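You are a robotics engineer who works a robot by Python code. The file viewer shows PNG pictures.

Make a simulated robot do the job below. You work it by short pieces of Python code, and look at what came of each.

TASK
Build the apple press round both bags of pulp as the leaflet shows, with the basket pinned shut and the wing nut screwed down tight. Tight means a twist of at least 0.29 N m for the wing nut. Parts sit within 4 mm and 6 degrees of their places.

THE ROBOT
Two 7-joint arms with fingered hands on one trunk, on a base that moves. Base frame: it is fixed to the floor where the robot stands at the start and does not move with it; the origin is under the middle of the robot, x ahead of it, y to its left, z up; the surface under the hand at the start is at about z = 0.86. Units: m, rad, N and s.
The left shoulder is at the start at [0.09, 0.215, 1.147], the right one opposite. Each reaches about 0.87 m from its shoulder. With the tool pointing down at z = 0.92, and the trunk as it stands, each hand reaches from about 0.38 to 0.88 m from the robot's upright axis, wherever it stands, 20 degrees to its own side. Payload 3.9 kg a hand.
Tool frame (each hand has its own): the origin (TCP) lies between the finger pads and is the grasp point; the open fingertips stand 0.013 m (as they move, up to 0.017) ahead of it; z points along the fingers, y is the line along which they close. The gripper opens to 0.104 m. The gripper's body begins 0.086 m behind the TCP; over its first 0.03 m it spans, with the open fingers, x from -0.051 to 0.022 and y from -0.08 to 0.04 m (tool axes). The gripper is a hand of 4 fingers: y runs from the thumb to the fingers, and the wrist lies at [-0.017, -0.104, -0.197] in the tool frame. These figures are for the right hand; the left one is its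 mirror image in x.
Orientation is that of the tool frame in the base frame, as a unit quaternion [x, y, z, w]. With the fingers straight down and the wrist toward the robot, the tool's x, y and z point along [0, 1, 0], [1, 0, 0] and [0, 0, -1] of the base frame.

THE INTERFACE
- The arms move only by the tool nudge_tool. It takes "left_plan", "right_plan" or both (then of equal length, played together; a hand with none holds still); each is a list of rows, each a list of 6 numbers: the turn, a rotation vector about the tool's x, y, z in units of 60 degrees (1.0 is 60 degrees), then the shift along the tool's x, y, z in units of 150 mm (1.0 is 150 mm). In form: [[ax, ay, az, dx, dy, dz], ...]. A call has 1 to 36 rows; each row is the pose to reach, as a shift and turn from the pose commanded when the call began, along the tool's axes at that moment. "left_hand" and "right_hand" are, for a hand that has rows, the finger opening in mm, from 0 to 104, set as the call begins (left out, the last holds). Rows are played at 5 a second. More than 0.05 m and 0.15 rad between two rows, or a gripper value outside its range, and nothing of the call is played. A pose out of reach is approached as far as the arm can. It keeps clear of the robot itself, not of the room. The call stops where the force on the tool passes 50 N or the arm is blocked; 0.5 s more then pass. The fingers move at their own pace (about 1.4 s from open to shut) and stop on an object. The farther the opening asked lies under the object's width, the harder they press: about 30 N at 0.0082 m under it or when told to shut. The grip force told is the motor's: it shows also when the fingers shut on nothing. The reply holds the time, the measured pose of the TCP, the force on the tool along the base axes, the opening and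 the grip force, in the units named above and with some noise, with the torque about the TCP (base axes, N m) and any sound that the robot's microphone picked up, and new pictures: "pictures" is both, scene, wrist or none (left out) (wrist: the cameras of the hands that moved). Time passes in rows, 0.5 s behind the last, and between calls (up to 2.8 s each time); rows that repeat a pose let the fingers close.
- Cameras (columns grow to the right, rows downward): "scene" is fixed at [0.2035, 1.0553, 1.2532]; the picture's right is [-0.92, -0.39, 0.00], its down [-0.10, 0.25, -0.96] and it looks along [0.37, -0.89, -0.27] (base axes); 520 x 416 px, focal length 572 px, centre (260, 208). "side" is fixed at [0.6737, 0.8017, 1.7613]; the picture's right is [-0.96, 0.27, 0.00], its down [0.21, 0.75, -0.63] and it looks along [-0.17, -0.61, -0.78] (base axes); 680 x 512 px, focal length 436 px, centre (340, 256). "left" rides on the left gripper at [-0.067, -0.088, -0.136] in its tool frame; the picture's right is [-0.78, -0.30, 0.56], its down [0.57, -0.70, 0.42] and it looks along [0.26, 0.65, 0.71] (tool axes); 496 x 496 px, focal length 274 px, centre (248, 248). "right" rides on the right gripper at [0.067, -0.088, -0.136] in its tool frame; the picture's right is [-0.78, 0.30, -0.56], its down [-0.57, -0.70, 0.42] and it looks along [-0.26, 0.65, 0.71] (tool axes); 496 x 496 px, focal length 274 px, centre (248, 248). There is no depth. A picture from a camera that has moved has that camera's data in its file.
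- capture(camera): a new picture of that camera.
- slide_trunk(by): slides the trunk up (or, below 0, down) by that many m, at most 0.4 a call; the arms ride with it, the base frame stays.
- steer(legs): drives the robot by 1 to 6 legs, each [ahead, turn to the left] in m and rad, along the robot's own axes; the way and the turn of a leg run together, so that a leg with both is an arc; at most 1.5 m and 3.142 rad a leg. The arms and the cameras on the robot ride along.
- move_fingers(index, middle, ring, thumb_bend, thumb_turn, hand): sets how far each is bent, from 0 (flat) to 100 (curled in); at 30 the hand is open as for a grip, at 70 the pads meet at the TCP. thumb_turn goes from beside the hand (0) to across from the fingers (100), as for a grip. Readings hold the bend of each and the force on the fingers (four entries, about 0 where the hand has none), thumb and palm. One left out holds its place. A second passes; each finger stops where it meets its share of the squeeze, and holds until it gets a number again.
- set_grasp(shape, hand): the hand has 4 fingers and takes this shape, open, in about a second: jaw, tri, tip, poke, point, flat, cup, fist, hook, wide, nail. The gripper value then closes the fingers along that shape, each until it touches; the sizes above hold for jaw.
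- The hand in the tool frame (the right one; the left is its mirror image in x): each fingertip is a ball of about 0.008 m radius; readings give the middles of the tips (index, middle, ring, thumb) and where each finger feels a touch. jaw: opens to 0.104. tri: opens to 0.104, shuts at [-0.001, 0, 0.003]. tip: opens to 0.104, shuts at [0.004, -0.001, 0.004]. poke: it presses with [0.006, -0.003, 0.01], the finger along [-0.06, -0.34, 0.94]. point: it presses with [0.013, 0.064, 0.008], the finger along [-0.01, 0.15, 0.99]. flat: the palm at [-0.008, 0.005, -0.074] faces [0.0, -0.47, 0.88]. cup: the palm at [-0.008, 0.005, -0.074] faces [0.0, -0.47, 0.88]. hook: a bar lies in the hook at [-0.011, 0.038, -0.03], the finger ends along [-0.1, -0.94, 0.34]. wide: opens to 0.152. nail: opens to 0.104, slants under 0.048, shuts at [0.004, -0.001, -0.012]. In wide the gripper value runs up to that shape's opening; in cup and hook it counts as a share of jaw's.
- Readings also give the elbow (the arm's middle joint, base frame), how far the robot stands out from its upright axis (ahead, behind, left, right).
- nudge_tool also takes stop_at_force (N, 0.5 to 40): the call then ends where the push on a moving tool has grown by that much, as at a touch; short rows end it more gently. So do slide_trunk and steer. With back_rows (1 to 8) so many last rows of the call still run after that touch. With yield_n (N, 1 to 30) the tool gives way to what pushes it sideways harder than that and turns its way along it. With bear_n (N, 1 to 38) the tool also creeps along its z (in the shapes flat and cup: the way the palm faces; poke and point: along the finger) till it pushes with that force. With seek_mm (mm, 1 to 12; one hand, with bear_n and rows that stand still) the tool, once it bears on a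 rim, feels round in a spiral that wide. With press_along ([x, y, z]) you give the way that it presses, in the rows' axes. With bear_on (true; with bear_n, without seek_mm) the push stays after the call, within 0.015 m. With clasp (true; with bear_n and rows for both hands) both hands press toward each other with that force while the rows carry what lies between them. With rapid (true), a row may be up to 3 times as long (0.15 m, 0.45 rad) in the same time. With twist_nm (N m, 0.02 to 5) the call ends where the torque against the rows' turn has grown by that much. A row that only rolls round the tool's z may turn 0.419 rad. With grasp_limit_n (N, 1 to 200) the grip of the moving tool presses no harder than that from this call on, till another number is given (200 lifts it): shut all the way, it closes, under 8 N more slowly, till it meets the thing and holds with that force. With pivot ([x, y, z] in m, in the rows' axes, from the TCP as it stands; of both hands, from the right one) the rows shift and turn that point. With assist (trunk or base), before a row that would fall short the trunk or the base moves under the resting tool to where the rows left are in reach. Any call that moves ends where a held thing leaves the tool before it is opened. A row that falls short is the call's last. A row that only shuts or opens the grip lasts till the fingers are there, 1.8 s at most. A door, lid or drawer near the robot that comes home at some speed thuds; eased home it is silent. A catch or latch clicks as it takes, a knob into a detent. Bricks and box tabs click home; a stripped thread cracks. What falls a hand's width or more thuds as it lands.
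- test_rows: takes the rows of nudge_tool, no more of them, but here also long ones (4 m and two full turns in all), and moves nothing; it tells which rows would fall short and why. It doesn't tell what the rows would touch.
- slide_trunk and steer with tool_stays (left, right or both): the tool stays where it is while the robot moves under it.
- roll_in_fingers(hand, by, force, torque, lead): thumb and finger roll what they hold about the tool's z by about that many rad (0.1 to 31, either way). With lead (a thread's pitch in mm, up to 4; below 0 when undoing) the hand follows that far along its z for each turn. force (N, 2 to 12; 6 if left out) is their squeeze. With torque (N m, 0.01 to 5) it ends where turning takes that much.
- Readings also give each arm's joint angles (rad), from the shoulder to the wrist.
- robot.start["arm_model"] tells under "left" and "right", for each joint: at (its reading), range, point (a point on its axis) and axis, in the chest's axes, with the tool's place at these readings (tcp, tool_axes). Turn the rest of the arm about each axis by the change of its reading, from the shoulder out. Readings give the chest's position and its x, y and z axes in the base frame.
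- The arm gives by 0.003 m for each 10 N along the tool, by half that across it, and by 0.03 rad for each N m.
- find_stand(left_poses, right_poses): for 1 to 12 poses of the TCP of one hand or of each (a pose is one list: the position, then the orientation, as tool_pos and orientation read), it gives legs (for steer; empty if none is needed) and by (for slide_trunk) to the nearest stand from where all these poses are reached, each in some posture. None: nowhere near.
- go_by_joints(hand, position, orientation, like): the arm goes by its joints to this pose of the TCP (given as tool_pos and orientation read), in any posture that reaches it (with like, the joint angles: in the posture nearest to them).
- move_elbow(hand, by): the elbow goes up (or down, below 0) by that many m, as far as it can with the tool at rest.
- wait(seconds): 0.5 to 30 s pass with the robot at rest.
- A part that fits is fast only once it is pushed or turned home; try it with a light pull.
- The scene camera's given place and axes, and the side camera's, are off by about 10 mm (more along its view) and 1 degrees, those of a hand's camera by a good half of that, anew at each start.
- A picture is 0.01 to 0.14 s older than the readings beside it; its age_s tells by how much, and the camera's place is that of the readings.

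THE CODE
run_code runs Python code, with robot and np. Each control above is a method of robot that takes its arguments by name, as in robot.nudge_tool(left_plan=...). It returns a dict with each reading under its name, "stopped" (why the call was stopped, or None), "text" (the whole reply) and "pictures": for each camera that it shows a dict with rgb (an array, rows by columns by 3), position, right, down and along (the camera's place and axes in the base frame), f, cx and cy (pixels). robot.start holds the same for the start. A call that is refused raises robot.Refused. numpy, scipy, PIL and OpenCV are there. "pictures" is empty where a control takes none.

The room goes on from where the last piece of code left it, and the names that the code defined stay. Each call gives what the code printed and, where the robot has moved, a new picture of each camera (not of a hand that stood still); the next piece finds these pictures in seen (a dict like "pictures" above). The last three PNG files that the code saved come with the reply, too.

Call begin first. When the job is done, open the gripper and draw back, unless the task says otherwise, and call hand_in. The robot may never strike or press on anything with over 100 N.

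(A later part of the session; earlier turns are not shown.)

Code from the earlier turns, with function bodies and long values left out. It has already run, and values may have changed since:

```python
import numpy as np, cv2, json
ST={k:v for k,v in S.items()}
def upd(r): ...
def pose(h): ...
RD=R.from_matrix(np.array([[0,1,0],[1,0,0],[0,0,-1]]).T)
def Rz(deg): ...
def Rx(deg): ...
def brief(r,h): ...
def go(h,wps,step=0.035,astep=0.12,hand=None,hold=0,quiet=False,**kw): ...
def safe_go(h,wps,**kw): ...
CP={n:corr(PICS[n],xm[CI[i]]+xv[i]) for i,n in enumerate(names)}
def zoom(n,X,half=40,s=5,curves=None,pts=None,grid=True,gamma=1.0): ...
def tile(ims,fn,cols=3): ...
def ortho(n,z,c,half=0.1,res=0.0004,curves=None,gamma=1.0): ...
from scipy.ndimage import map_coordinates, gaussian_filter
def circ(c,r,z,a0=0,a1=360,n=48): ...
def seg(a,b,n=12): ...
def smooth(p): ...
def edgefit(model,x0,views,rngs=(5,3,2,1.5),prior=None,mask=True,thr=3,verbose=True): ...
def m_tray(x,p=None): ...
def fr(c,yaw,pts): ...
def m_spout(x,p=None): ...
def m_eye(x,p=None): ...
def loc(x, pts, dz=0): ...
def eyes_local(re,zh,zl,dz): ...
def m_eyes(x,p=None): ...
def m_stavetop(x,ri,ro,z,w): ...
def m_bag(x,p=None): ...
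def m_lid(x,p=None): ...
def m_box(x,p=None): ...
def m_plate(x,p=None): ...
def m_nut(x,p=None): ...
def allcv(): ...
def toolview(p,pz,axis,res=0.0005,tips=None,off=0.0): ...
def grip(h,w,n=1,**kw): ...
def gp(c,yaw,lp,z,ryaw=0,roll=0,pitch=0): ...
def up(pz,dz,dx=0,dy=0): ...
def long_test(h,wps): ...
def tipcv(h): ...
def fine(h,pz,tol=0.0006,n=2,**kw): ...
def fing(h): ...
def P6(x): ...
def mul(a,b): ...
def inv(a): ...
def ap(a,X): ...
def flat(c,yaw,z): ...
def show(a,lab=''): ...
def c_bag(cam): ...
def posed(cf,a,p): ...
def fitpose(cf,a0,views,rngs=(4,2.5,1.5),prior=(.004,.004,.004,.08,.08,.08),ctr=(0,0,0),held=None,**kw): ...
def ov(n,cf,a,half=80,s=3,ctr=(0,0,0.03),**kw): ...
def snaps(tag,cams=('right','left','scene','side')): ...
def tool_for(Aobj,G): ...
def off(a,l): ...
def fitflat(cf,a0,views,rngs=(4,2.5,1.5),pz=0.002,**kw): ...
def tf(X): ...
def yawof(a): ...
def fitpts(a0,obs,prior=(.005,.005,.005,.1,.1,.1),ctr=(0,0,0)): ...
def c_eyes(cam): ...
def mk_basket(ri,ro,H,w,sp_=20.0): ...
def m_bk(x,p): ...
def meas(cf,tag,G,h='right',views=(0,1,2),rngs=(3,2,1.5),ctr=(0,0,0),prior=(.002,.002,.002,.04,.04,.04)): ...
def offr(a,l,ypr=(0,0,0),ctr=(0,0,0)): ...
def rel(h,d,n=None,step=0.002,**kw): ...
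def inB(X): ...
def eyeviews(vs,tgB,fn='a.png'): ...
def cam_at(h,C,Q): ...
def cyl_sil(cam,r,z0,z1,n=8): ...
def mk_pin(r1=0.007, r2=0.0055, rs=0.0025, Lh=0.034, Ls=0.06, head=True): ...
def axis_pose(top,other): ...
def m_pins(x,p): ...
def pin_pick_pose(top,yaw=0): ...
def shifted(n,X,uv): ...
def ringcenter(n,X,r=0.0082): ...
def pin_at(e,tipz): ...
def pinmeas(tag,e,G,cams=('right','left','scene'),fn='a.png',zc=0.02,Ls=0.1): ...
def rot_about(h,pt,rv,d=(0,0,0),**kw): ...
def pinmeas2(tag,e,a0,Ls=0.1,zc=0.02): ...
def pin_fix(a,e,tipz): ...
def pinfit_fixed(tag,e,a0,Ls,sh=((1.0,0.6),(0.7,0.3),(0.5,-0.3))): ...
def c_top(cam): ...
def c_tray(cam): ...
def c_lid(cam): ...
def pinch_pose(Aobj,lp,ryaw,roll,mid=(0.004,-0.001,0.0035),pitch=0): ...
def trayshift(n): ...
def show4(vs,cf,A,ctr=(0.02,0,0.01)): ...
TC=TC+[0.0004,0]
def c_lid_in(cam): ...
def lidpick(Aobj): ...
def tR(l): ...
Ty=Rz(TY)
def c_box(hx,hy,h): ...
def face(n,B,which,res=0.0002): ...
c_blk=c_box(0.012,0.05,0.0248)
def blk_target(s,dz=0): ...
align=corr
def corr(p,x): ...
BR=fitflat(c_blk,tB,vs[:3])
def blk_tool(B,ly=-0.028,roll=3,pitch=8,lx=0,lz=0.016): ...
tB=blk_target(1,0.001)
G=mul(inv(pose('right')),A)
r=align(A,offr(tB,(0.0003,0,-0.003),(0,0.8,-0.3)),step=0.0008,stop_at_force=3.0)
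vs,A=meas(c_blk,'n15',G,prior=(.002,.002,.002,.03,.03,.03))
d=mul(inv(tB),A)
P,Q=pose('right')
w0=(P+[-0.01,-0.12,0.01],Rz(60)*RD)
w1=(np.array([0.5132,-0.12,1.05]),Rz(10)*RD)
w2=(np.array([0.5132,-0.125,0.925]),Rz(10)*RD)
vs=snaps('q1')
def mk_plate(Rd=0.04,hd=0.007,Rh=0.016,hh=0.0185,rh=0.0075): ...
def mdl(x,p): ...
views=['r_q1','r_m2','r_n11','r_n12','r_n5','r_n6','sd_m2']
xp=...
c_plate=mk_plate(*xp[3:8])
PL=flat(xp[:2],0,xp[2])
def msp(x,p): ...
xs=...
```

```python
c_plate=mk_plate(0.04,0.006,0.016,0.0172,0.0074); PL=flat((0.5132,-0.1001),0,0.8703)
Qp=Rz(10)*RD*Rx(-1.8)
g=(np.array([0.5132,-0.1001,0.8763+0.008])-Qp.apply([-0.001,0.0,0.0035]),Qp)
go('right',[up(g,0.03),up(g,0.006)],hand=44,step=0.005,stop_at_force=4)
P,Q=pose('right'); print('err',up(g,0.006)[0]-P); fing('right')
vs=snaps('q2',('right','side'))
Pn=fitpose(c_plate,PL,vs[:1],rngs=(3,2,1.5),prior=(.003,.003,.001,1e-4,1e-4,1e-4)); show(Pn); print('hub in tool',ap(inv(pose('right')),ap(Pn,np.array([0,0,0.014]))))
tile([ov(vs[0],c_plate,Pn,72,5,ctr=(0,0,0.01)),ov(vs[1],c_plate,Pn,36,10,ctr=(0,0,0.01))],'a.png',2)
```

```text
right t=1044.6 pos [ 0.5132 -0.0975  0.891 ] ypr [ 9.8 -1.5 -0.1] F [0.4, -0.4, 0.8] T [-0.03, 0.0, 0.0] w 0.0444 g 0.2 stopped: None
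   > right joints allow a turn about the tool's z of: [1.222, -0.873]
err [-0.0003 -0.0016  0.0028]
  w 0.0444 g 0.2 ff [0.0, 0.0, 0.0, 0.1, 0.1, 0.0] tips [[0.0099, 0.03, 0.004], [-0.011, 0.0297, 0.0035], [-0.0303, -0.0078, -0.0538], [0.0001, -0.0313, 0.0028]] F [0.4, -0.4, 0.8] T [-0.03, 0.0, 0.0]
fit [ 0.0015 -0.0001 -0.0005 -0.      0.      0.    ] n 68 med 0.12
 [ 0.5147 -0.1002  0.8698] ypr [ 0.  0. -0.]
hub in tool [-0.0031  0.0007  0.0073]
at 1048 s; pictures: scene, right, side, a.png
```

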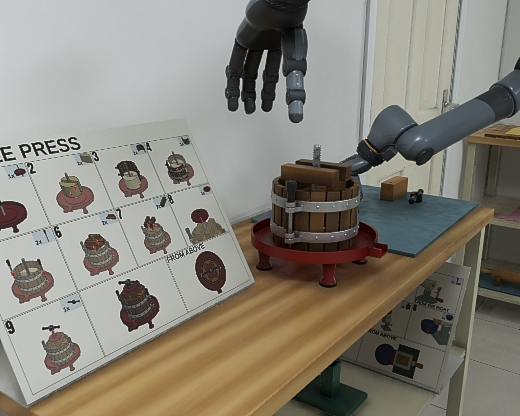

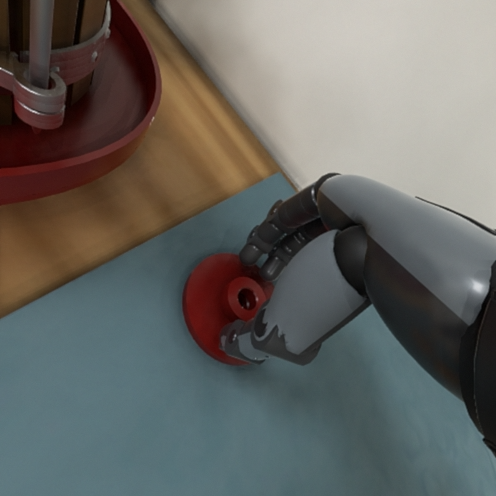

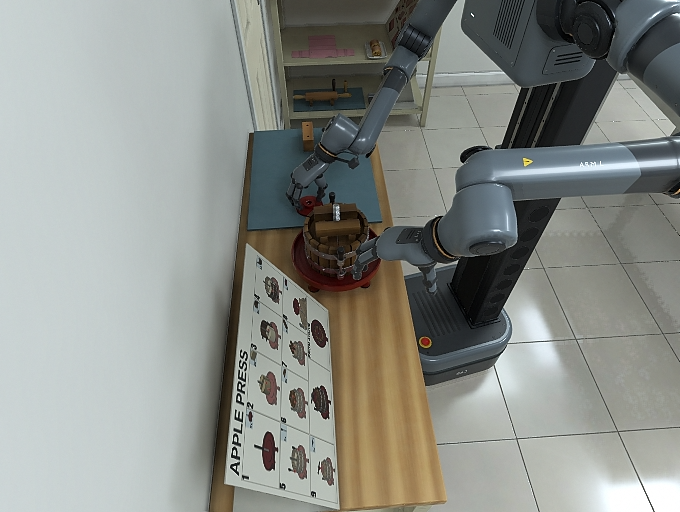

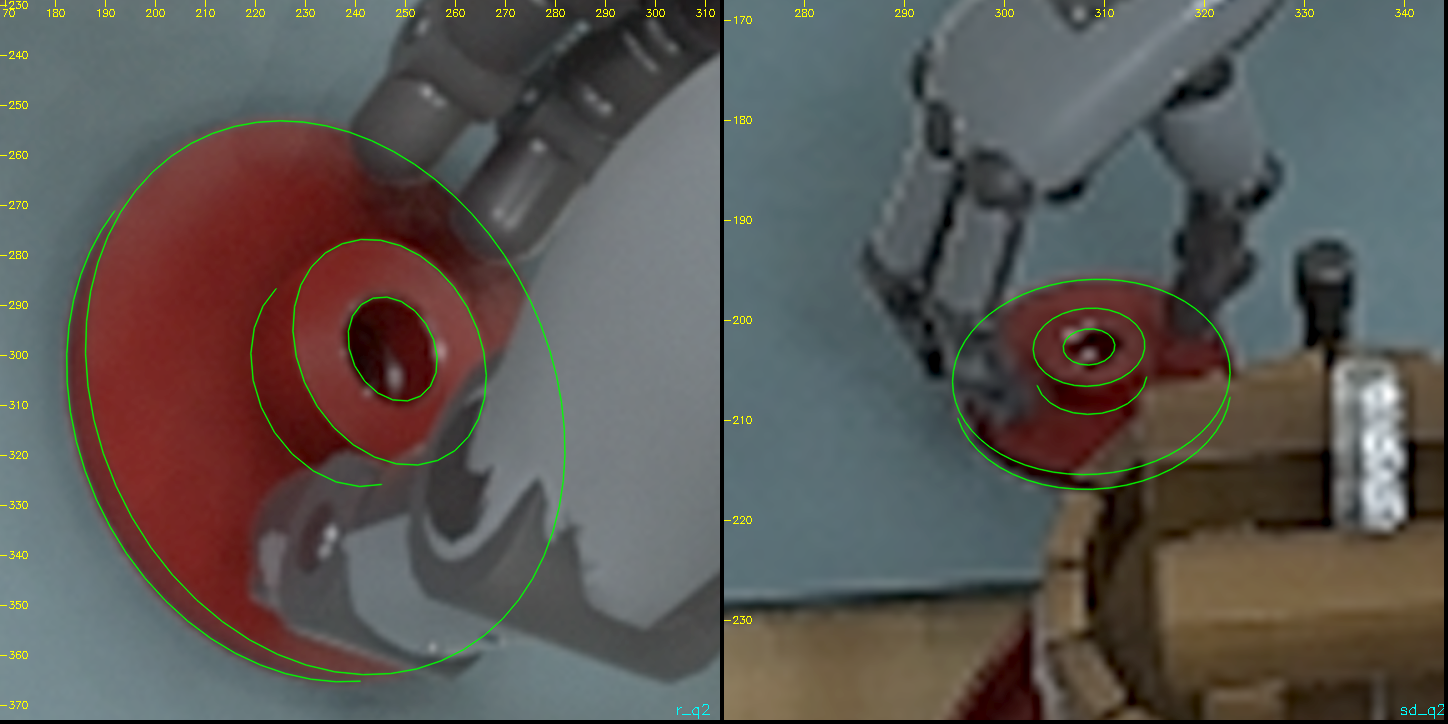

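```python
P,Q=pose('right')
rel('right',Q.apply([-0.002,0,0]),n=2,quiet=True)
r=rel('right',[0,0,-0.007],step=0.0007,stop_at_force=2.5); fing('right')
print(ST.get('right_touch'))
upd(robot.wait(seconds=0.5)); print(ST['right_mean force'])
grip('right',15,n=8,grasp_limit_n=20); fing('right')
upd(robot.wait(seconds=0.5)); fing('right'); print(ST['right_mean force'],ST.get('right_touch'))
vs=snaps('q3',('right','side'))
Pn=fitpose(c_plate,PL,vs[:1],rngs=(3,2,1.5),prior=(.003,.003,.001,1e-4,1e-4,1e-4),mask=False); show(Pn); print('hub top in tool',ap(inv(pose('right')),ap(Pn,np.array([0,0,0.0172]))))
tile([ov(vs[0],c_plate,Pn,72,5,ctr=(0,0,0.01)),ov(vs[1],c_plate,Pn,36,10,ctr=(0,0,0.01))],'a.png',2)
```

```text
right t=1052.9 pos [ 0.5122 -0.0998  0.8912] ypr [ 9.8 -1.5 -0.1] F [-0.2, -0.8, 0.3] T [0.03, 0.0, 0.03] w 0.0443 g 0.0 stopped: stopped in row 8 (right hand): the force on the tool changed by as much as was asked; the commanded pose now lies on the row's line, as far along as the tool got
   > right joints allow a turn about the tool's z of: [1.222, -0.873]
   > stopped in row 8 (right hand): the force on the tool changed by as much as was asked; the commanded pose now lies on the row's line, as far along as the tool got
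  w 0.0443 g 0.0 ff [0.0, 0.0, 0.0, 0.0, 0.4, 0.0] tips [[0.0099, 0.03, 0.004], [-0.011, 0.0297, 0.0035], [-0.0303, -0.0078, -0.0538], [0.0001, -0.0313, 0.0028]] F [-0.2, -0.8, 0.3] T [0.03, 0.0, 0.03]
[None, None, None, [0.0038, -0.0357, 0.0129]]
[-0.28, -0.31, 0.78]
  w 0.0235 g 20.3 ff [8.8, 9.4, 0.1, 0.0, 18.5, 0.1] tips [[0.0078, 0.0194, 0.0039], [-0.0117, 0.0181, 0.0039], [-0.0302, -0.0046, -0.0637], [-0.0006, -0.0216, 0.0026]] F [-1.0, 0.2, -0.3] T [0.0, -0.02, 0.04]
  w 0.0235 g 19.7 ff [8.8, 9.3, 0.1, 0.1, 18.5, 0.0] tips [[0.0078, 0.0194, 0.0039], [-0.0117, 0.0181, 0.0039], [-0.0302, -0.0046, -0.0637], [-0.0006, -0.0216, 0.0026]] F [-0.4, -0.1, -0.5] T [0.02, 0.01, -0.04]
[-0.6, 0.44, 0.17] [[0.0065, 0.0146, 0.0028], [-0.0082, 0.0125, 0.0036], None, [0.0002, -0.0153, 0.0031]]
fit [ 0.0001 -0.0001 -0.0003  0.     -0.     -0.    ] n 138 med 0.24
 [ 0.5133 -0.1002  0.87  ] ypr [-0. -0.  0.]
hub top in tool [-0.0007  0.001   0.0036]
at 1060 s; pictures: scene, right, side, a.png
```

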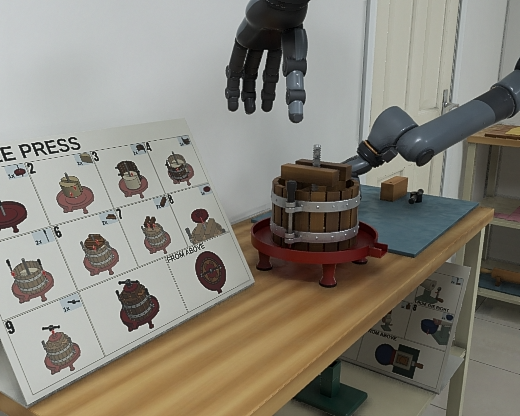

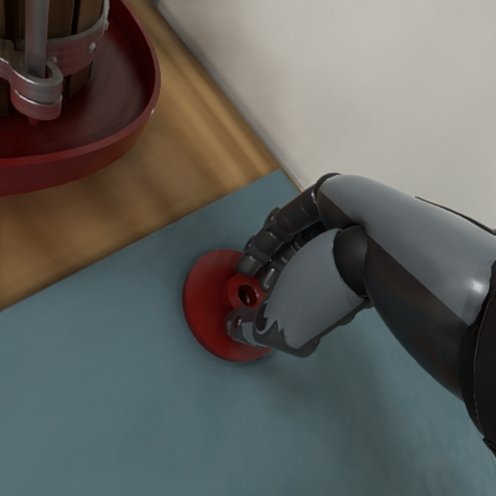

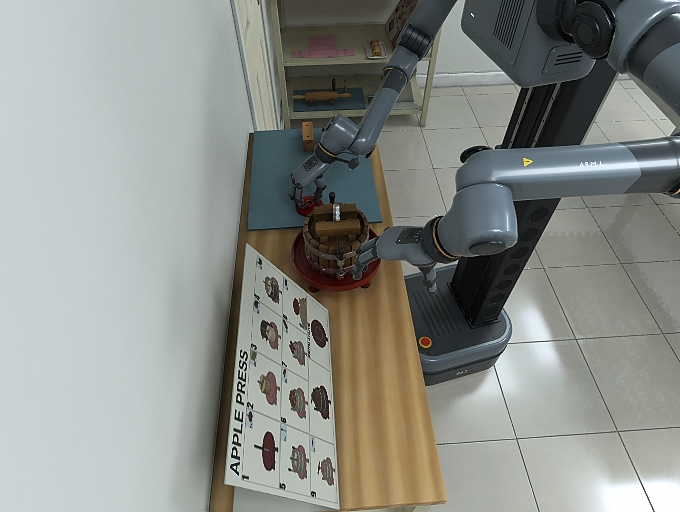

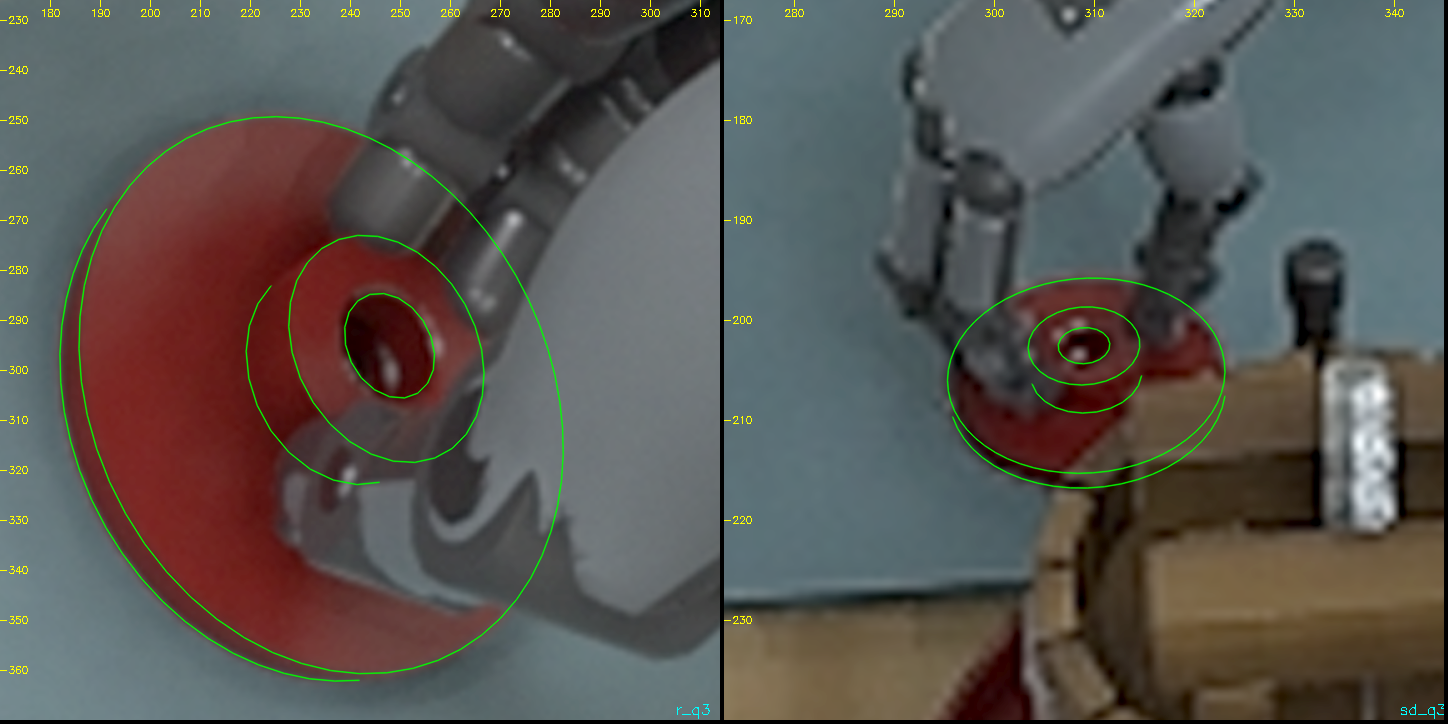

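```python
grip('right',44,n=5)
rel('right',[0,0,0.03],step=0.01,quiet=True)
upd(robot.set_grasp(shape='nail',hand='right'))
for w in (60,48,42,32,24):
    grip('right',w,n=5); print(w,end=''); fing('right'); print(ST['right_bend'])
grip('right',32,n=4)
P,Q=pose('right')
go('right',[(np.array([0.5132,-0.10,0.97]),Rz(15)*RD),(np.array([0.47,-0.03,1.11]),Rz(15)*RD),(np.array([0.47,0.10,1.13]),Rz(15)*RD)])
vs=snaps('q4')
P,Q=pose('right'); tp=ap((P,Q),np.array(ST['right_fingertips']))
tile([zoom(vs[0],P,90,4,pts=tp,gamma=.7),zoom(vs[1],P,60,6,pts=tp,gamma=.7),zoom(vs[2],P+[0,0,.02],45,8,pts=tp,gamma=.7)],'a.png',2)
```

```text
60  w 0.0606 g 0.1 ff [0.0, 0.0, 0.0, 0.1, 0.0, 0.0] tips [[0.0093, 0.0376, -0.0027], [-0.0115, -0.0031, -0.0459], [-0.0301, -0.0066, -0.0541], [-0.0002, -0.0377, -0.0051]] F [0.9, -0.5, 0.5] T [-0.04, 0.02, 0.01]
[51.0, 93.0, 95.0, 40.0, 100.0]
48  w 0.0477 g 0.1 ff [0.0, 0.0, 0.0, 0.0, 0.0, 0.1] tips [[0.0102, 0.0299, -0.0121], [-0.0115, -0.0031, -0.0459], [-0.0301, -0.0066, -0.0541], [0.0011, -0.0321, -0.0131]] F [-0.2, 0.0, -0.6] T [-0.01, 0.0, 0.02]
[61.0, 93.0, 95.0, 40.0, 100.0]
42  w 0.0419 g 0.1 ff [0.0, 0.0, 0.0, 0.1, 0.1, 0.0] tips [[0.0098, 0.028, -0.012], [-0.0114, -0.0033, -0.0445], [-0.0301, -0.0066, -0.0541], [0.001, -0.03, -0.0129]] F [-0.1, 0.7, -0.2] T [0.04, 0.01, 0.04]
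[65.0, 93.0, 95.0, 43.0, 100.0]
32  w 0.0317 g 0.1 ff [0.1, 0.1, 0.0, 0.0, 0.0, 0.0] tips [[0.009, 0.023, -0.0116], [-0.0109, -0.0035, -0.0453], [-0.0301, -0.0066, -0.0541], [0.001, -0.0245, -0.0128]] F [-1.3, 0.1, -0.9] T [-0.03, 0.01, 0.01]
[70.0, 93.0, 95.0, 50.0, 100.0]
24  w 0.0239 g 0.1 ff [0.0, 0.1, 0.0, 0.1, 0.1, 0.1] tips [[0.0078, 0.0176, -0.0115], [-0.0109, -0.0035, -0.0453], [-0.0301, -0.0066, -0.0541], [0.0007, -0.0198, -0.0135]] F [-0.4, -0.6, -0.1] T [-0.01, 0.0, 0.01]
[72.0, 93.0, 95.0, 50.0, 100.0]
right t=1082.9 pos [0.4695 0.1002 1.13  ] ypr [15.  0.  0.] F [0.1, 0.6, -0.5] T [-0.02, 0.05, -0.01] w 0.0316 g 0.0 stopped: None
   > right joints allow a turn about the tool's z of: [0.873, -4.189]
at 1087 s; pictures: scene, right, side, a.png
```

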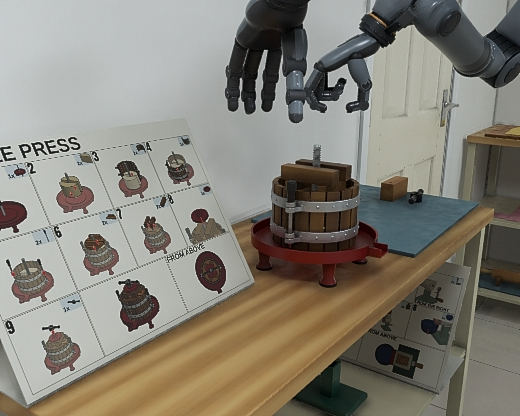

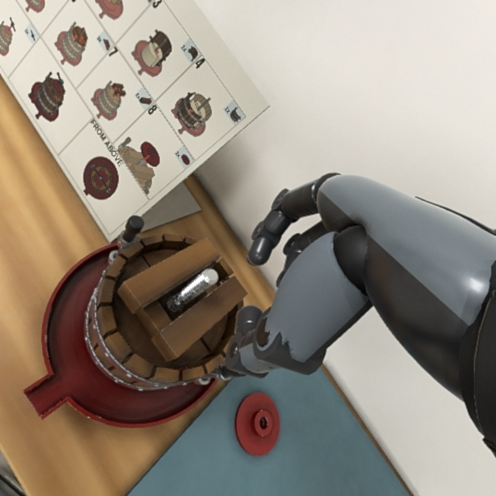

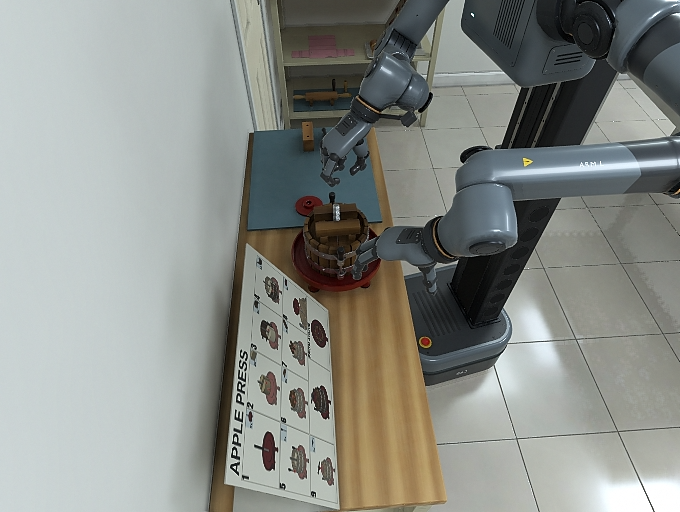

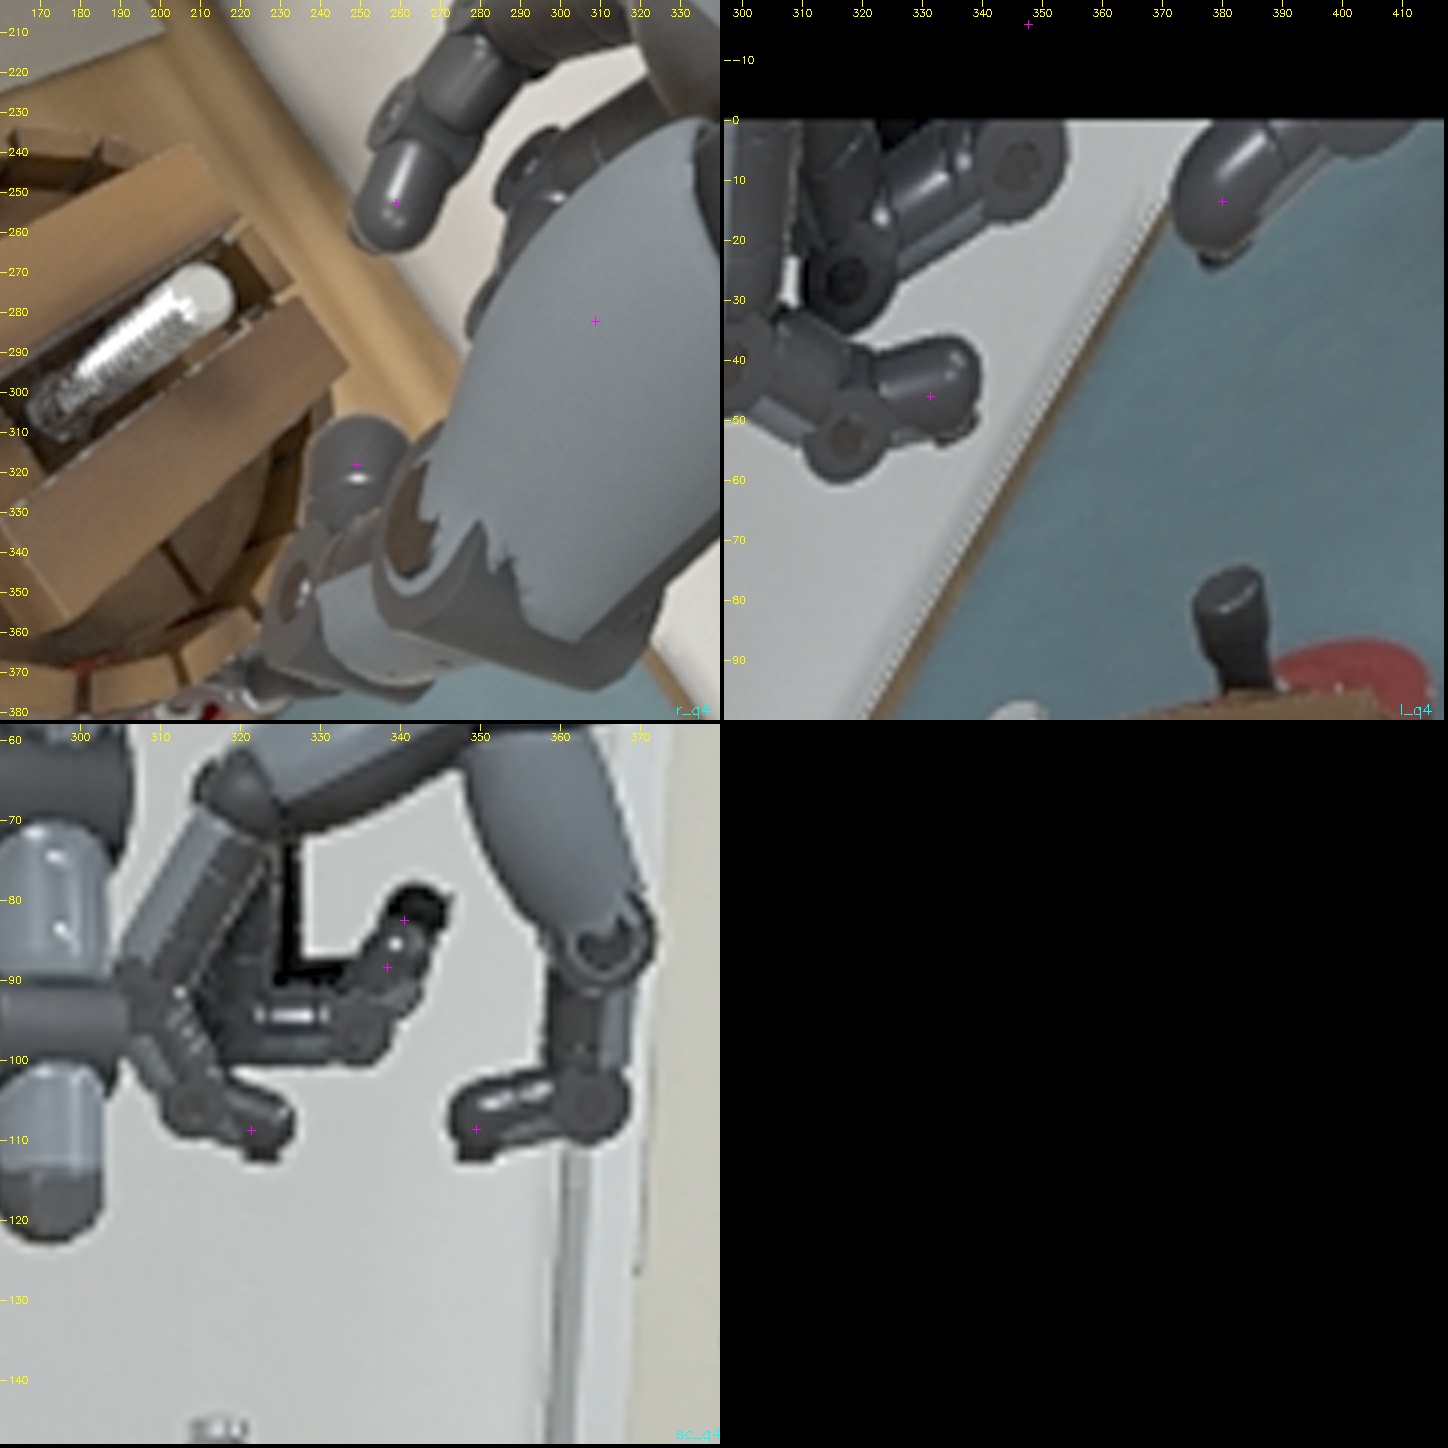

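```python
go('right',[(np.array([0.47,-0.03,1.11]),Rz(10)*RD),(np.array([0.5132,-0.10,0.96]),Rz(10)*RD)],quiet=True)
upd(robot.set_grasp(shape='tri',hand='right'))
Qp=Rz(10)*RD*Rx(-1.0)
g=(np.array([0.5126,-0.0996,0.8912]),Qp)
go('right',[up(g,0.02)],hand=38,step=0.01,hold=3,quiet=True)
go('right',[up(g,0.005)],step=0.003,stop_at_force=3.5); fing('right')
def plate_in_tool(tag,A0,views=('right',),prior=(.003,.003,.001,1e-4,1e-4,1e-4),rngs=(3,2,1.5)):
    vs=snaps(tag,views)
    Pn=fitpose(c_plate,A0,vs,rngs=rngs,prior=prior,mask=False,verbose=False); d=mul(inv(pose('right')),Pn)
    print(tag,'hub top in tool',np.round(ap(d,np.array([0,0,0.0172]))*1000,2),'axis',np.round(np.degrees(d[1].apply([0,0,1])[:2]),2)); return vs,Pn
vs,Pn=plate_in_tool('q5',PL)
tile([ov(vs[0],c_plate,Pn,72,5,ctr=(0,0,0.01))],'a.png',1)
```

```text
right t=1096.9 pos [ 0.5116 -0.1     0.8977] ypr [ 9.9 -1.   0.4] F [0.2, -0.1, 0.5] T [0.02, 0.02, 0.02] w 0.0369 g 0.1 stopped: None
   > right joints allow a turn about the tool's z of: [1.396, -0.873]
  w 0.0369 g 0.1 ff [0.0, 0.0, 0.1, 0.0, 0.0, 0.0] tips [[0.0095, 0.0266, 0.0042], [-0.0107, 0.0257, 0.0043], [-0.0301, -0.0066, -0.0541], [-0.0003, -0.0276, 0.0023]] F [0.2, -0.1, 0.5] T [0.02, 0.02, 0.02]
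q5 hub top in tool [-0.23  1.82 10.8 ] axis [0.4  1.01]
at 1099 s; pictures: scene, right, side, a.png
```

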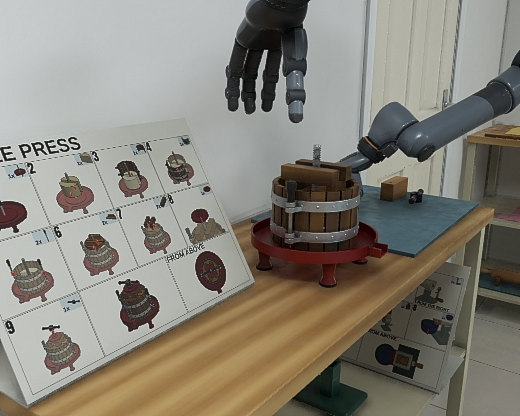

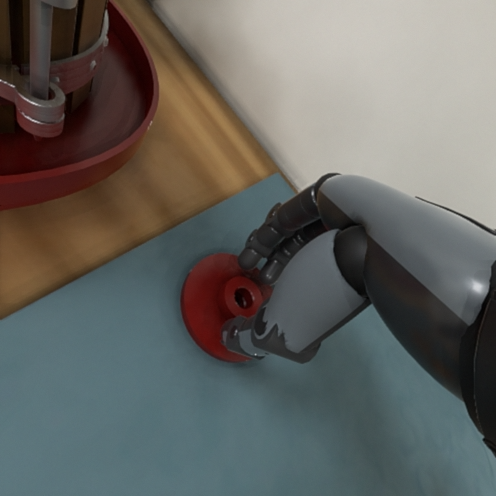

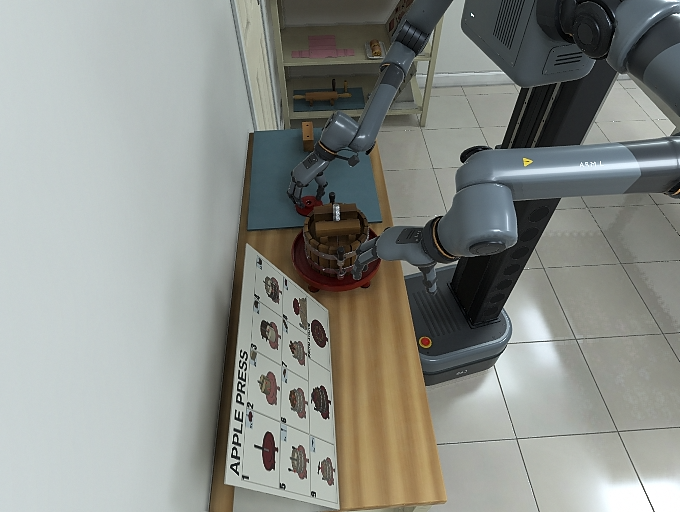

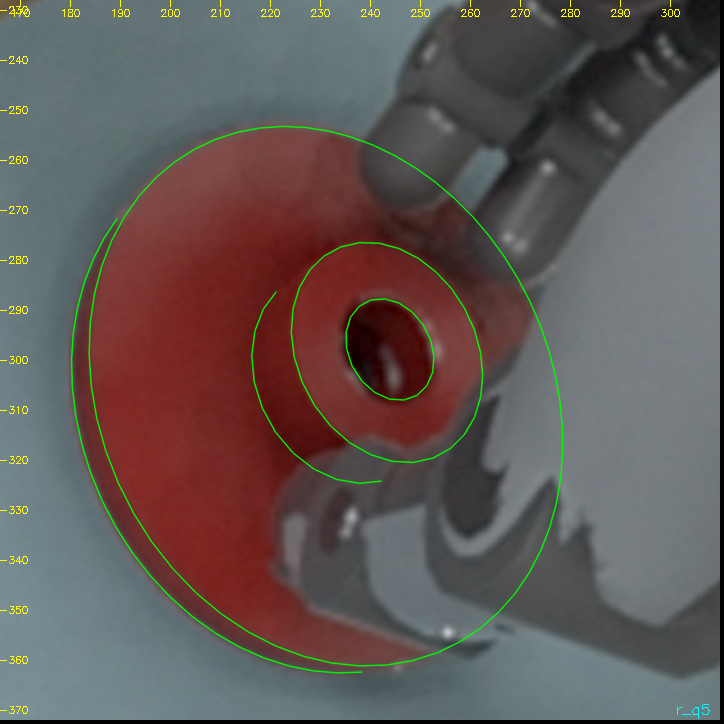

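```python
P,Q=pose('right')
rel('right',Q.apply([0.0007,0.0011,0.004]),n=3,quiet=True)
r=rel('right',[0,0,-0.005],step=0.0007,stop_at_force=2.5,quiet=True)
r=upd(robot.nudge_tool(right_plan=[[0]*6]*6,bear_n=4)); brief(r,'right'); fing('right'); print(ST.get('right_touch'))
r=upd(robot.nudge_tool(right_plan=[[0]*6]*10,bear_n=4,right_hand=15,grasp_limit_n=20)); brief(r,'right'); fing('right'); print(ST.get('right_touch'))
vs,Pn=plate_in_tool('q6',PL); print(ST['right_mean force'])
G=mul(inv(pose('right')),Pn)
rel('right',[0,0,0.005],step=0.001); fing('right'); print(ST.get('right_touch'))
pr=(.001,.001,.001,.03,.03,1e-4)
vs1,P1=plate_in_tool('q7',mul(pose('right'),G),prior=pr,rngs=(2,1.5,1)); print(ST['right_mean force'])
upd(robot.wait(seconds=12)); print(ST['right_mean force']); fing('right'); print(ST.get('right_touch'))
vs2,P2=plate_in_tool('q8',mul(pose('right'),G),prior=pr,rngs=(2,1.5,1))
tile([ov('r_q6',c_plate,Pn,60,6,ctr=(0,0,0.01)),ov(vs1[0],c_plate,P1,60,6,ctr=(0,0,0.01)),ov(vs2[0],c_plate,P2,60,6,ctr=(0,0,0.01))],'a.png',2)
```

```text
right t=1106.3 pos [ 0.5123 -0.0968  0.8905] ypr [ 9.8 -0.7  0.4] F [0.4, -1.3, 4.5] T [-0.04, 0.13, 0.01] w 0.0352 g 0.0 stopped: None
  w 0.0352 g 0.0 ff [0.0, 0.1, 0.0, 0.0, 4.7, 0.0] tips [[0.0095, 0.0266, 0.0042], [-0.0107, 0.0257, 0.0043], [-0.0301, -0.0066, -0.0541], [-0.0001, -0.0268, 0.0042]] F [0.4, -1.3, 4.5] T [-0.04, 0.13, 0.01]
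[None, None, None, [0.0047, -0.0327, 0.0131]]
right t=1109.2 pos [ 0.5122 -0.0966  0.8895] ypr [ 9.8 -0.8  0.4] F [-1.2, -0.5, 4.7] T [-0.02, 0.11, -0.03] w 0.0234 g 20.5 stopped: None
  w 0.0234 g 20.5 ff [9.3, 11.1, 0.1, 0.0, 23.6, 0.0] tips [[0.0081, 0.0173, 0.0046], [-0.0114, 0.0197, 0.0043], [-0.03, -0.0048, -0.0638], [-0.0003, -0.0206, 0.0021]] F [-1.2, -0.5, 4.7] T [-0.02, 0.11, -0.03]
[[0.0062, 0.0135, 0.0035], [-0.0082, 0.0147, 0.0044], None, [-0.0007, -0.0173, 0.0037]]
q6 hub top in tool [-4.15  0.14  0.87] axis [0.41 0.85]
[-0.82, -0.72, 4.97]
right t=1112.9 pos [ 0.5127 -0.0974  0.8911] ypr [ 9.8 -0.8  0.4] F [0.0, 0.2, -3.1] T [0.0, -0.02, 0.01] w 0.0231 g 20.6 stopped: None
   > right joints allow a turn about the tool's z of: [1.222, -0.873]
  w 0.0231 g 20.6 ff [9.2, 10.2, 0.0, 0.1, 18.1, 0.0] tips [[0.0081, 0.0173, 0.0046], [-0.0114, 0.0197, 0.0043], [-0.03, -0.0048, -0.0638], [-0.001, -0.0215, 0.0024]] F [0.0, 0.2, -3.1] T [0.0, -0.02, 0.01]
[[0.0054, 0.0127, 0.0041], [-0.0089, 0.0153, 0.0035], None, [-0.0004, -0.0155, 0.0025]]
q7 hub top in tool [-2.57 -0.61  1.99] axis [0.81 0.09]
[0.05, -0.04, -2.59]
[0.01, 0.03, -2.8]
  w 0.0212 g 19.7 ff [9.2, 10.1, 0.0, 0.0, 18.2, 0.0] tips [[0.0082, 0.0186, 0.0038], [-0.0114, 0.0197, 0.0043], [-0.0299, -0.0039, -0.0643], [0.0, -0.0203, 0.002]] F [1.7, 0.1, -2.8] T [0.03, -0.01, -0.01]
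[[0.0057, 0.0135, 0.0041], [-0.0078, 0.015, 0.0044], None, [0.0, -0.0151, 0.0029]]
q8 hub top in tool [-3.63 -0.45  1.11] axis [-0.49  1.57]
at 1129 s; pictures: scene, right, side, a.png
```

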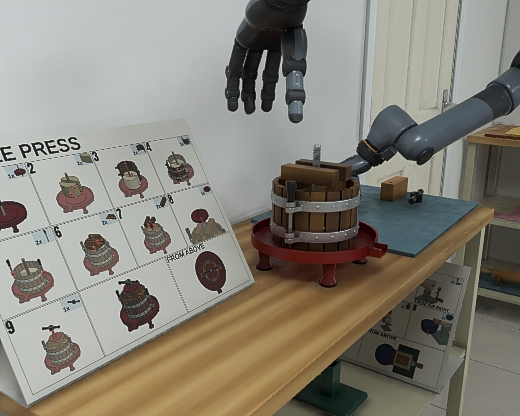

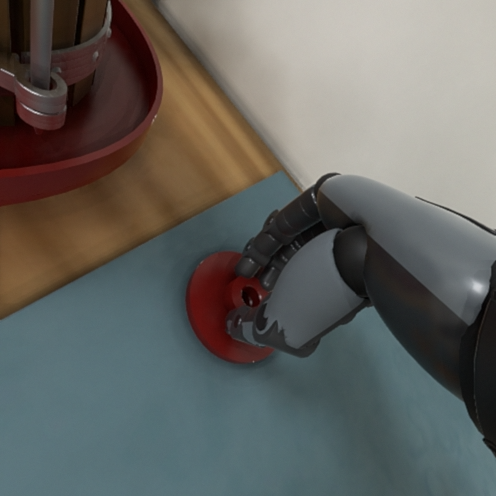

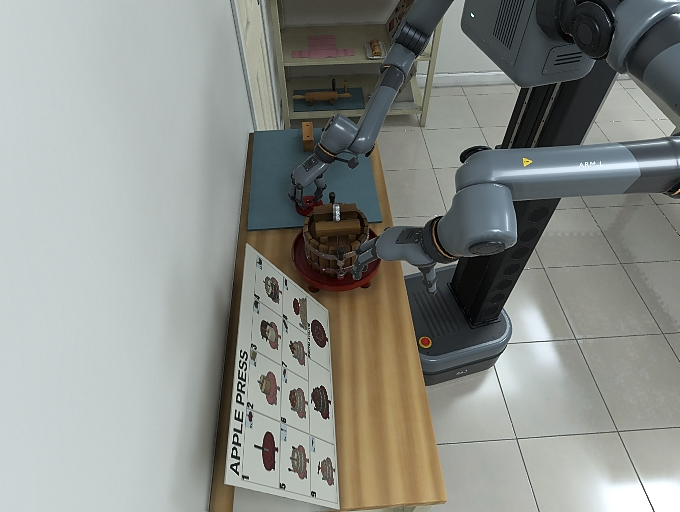

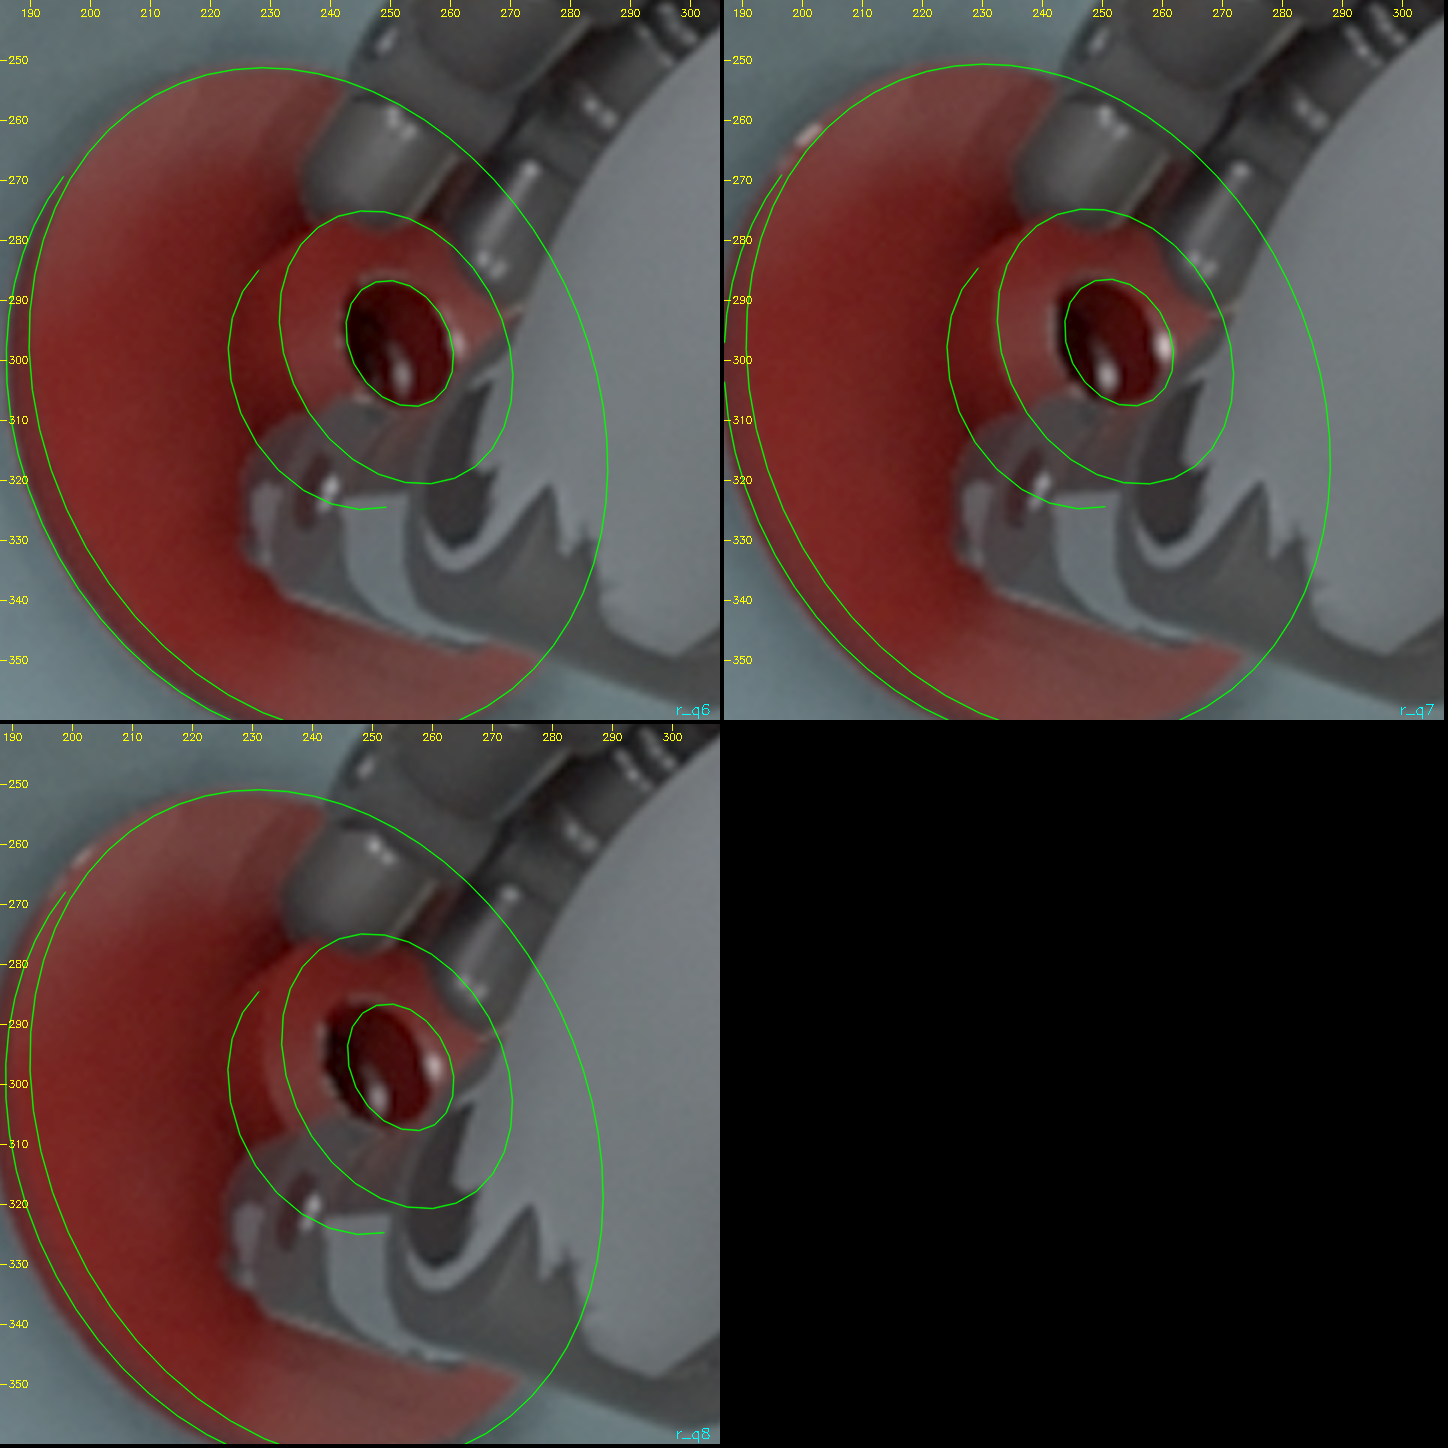

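```python
def redge(n):
    p=CP[n]; im=p['rgb'].astype(float); red=cv2.GaussianBlur((im[...,0]-im[...,1]),(0,0),0.7)
    c=np.array([240,303.]); out=[]
    for a in np.radians([100,120,140,160,180,200,220,240,255]):
        d=np.array([np.cos(a),np.sin(a)]); t=np.array([-d[1],d[0]]); rr=np.arange(40,72,0.1)
        v=np.mean([map_coordinates(red,[c[1]+rr*d[1]+o*t[1]-.5,c[0]+rr*d[0]+o*t[0]-.5],order=1) for o in(-2,-1,0,1,2)],0)
        k=np.where(v>3)[0][-1]; out.append(rr[k])
    R_=cv2.GaussianBlur(im[...,0],(0,0),0.7)[280:315,236:270]; m=np.clip(45-R_,0,12); yy,xx=np.mgrid[280:315,236:270]
    return np.round(out,1),np.round([(m*xx).sum()/m.sum(),(m*yy).sum()/m.sum()],2)
for n in ['r_q6','r_q7','r_q8']: print(n,*redge(n))
rel('right',[0,0,0.003],step=0.001,quiet=True)
for k in range(3):
    vs=snaps('q9%d'%k,('right',)); print(ST['time'],*redge(vs[0]),ST['right_mean force'],ST['right_finger forces'])
    if k<2: upd(robot.wait(seconds=10))
tile([zoom(n,(240,303),60,6,gamma=.7) for n in ['r_q7','r_q8','r_q90','r_q92']],'a.png',2)
```

```text
r_q6 [60.5 58.  55.5 54.3 54.4 55.4 56.1 56.5 54.5] [252.19 299.03]
r_q7 [60.5 58.3 55.9 54.7 55.1 56.4 57.3 57.3 55.2] [252.47 299.12]
r_q8 [60.6 58.2 55.8 54.7 55.1 56.2 56.8 56.8 54.5] [252.37 298.83]
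1133.3 [60.9 58.4 56.  54.9 55.3 56.4 56.8 56.8 54.4] [251.79 298.57] [-0.04, 0.06, -3.26] [9.2, 10.2, 0.1, 0.1, 18.0, 0.0]
1145.3 [61.1 58.6 56.2 55.  55.4 56.5 57.1 57.2 54.8] [252.22 298.75] [-0.22, 0.26, -2.81] [10.8, 9.1, 0.0, 0.0, 18.7, 0.0]
1157.4 [61.1 58.7 56.3 55.1 55.4 56.6 57.  57.  54.6] [252.53 298.99] [0.26, -0.07, -2.82] [10.0, 10.6, 0.0, 0.0, 19.3, 0.0]
at 1159 s; pictures: scene, side, a.png
```

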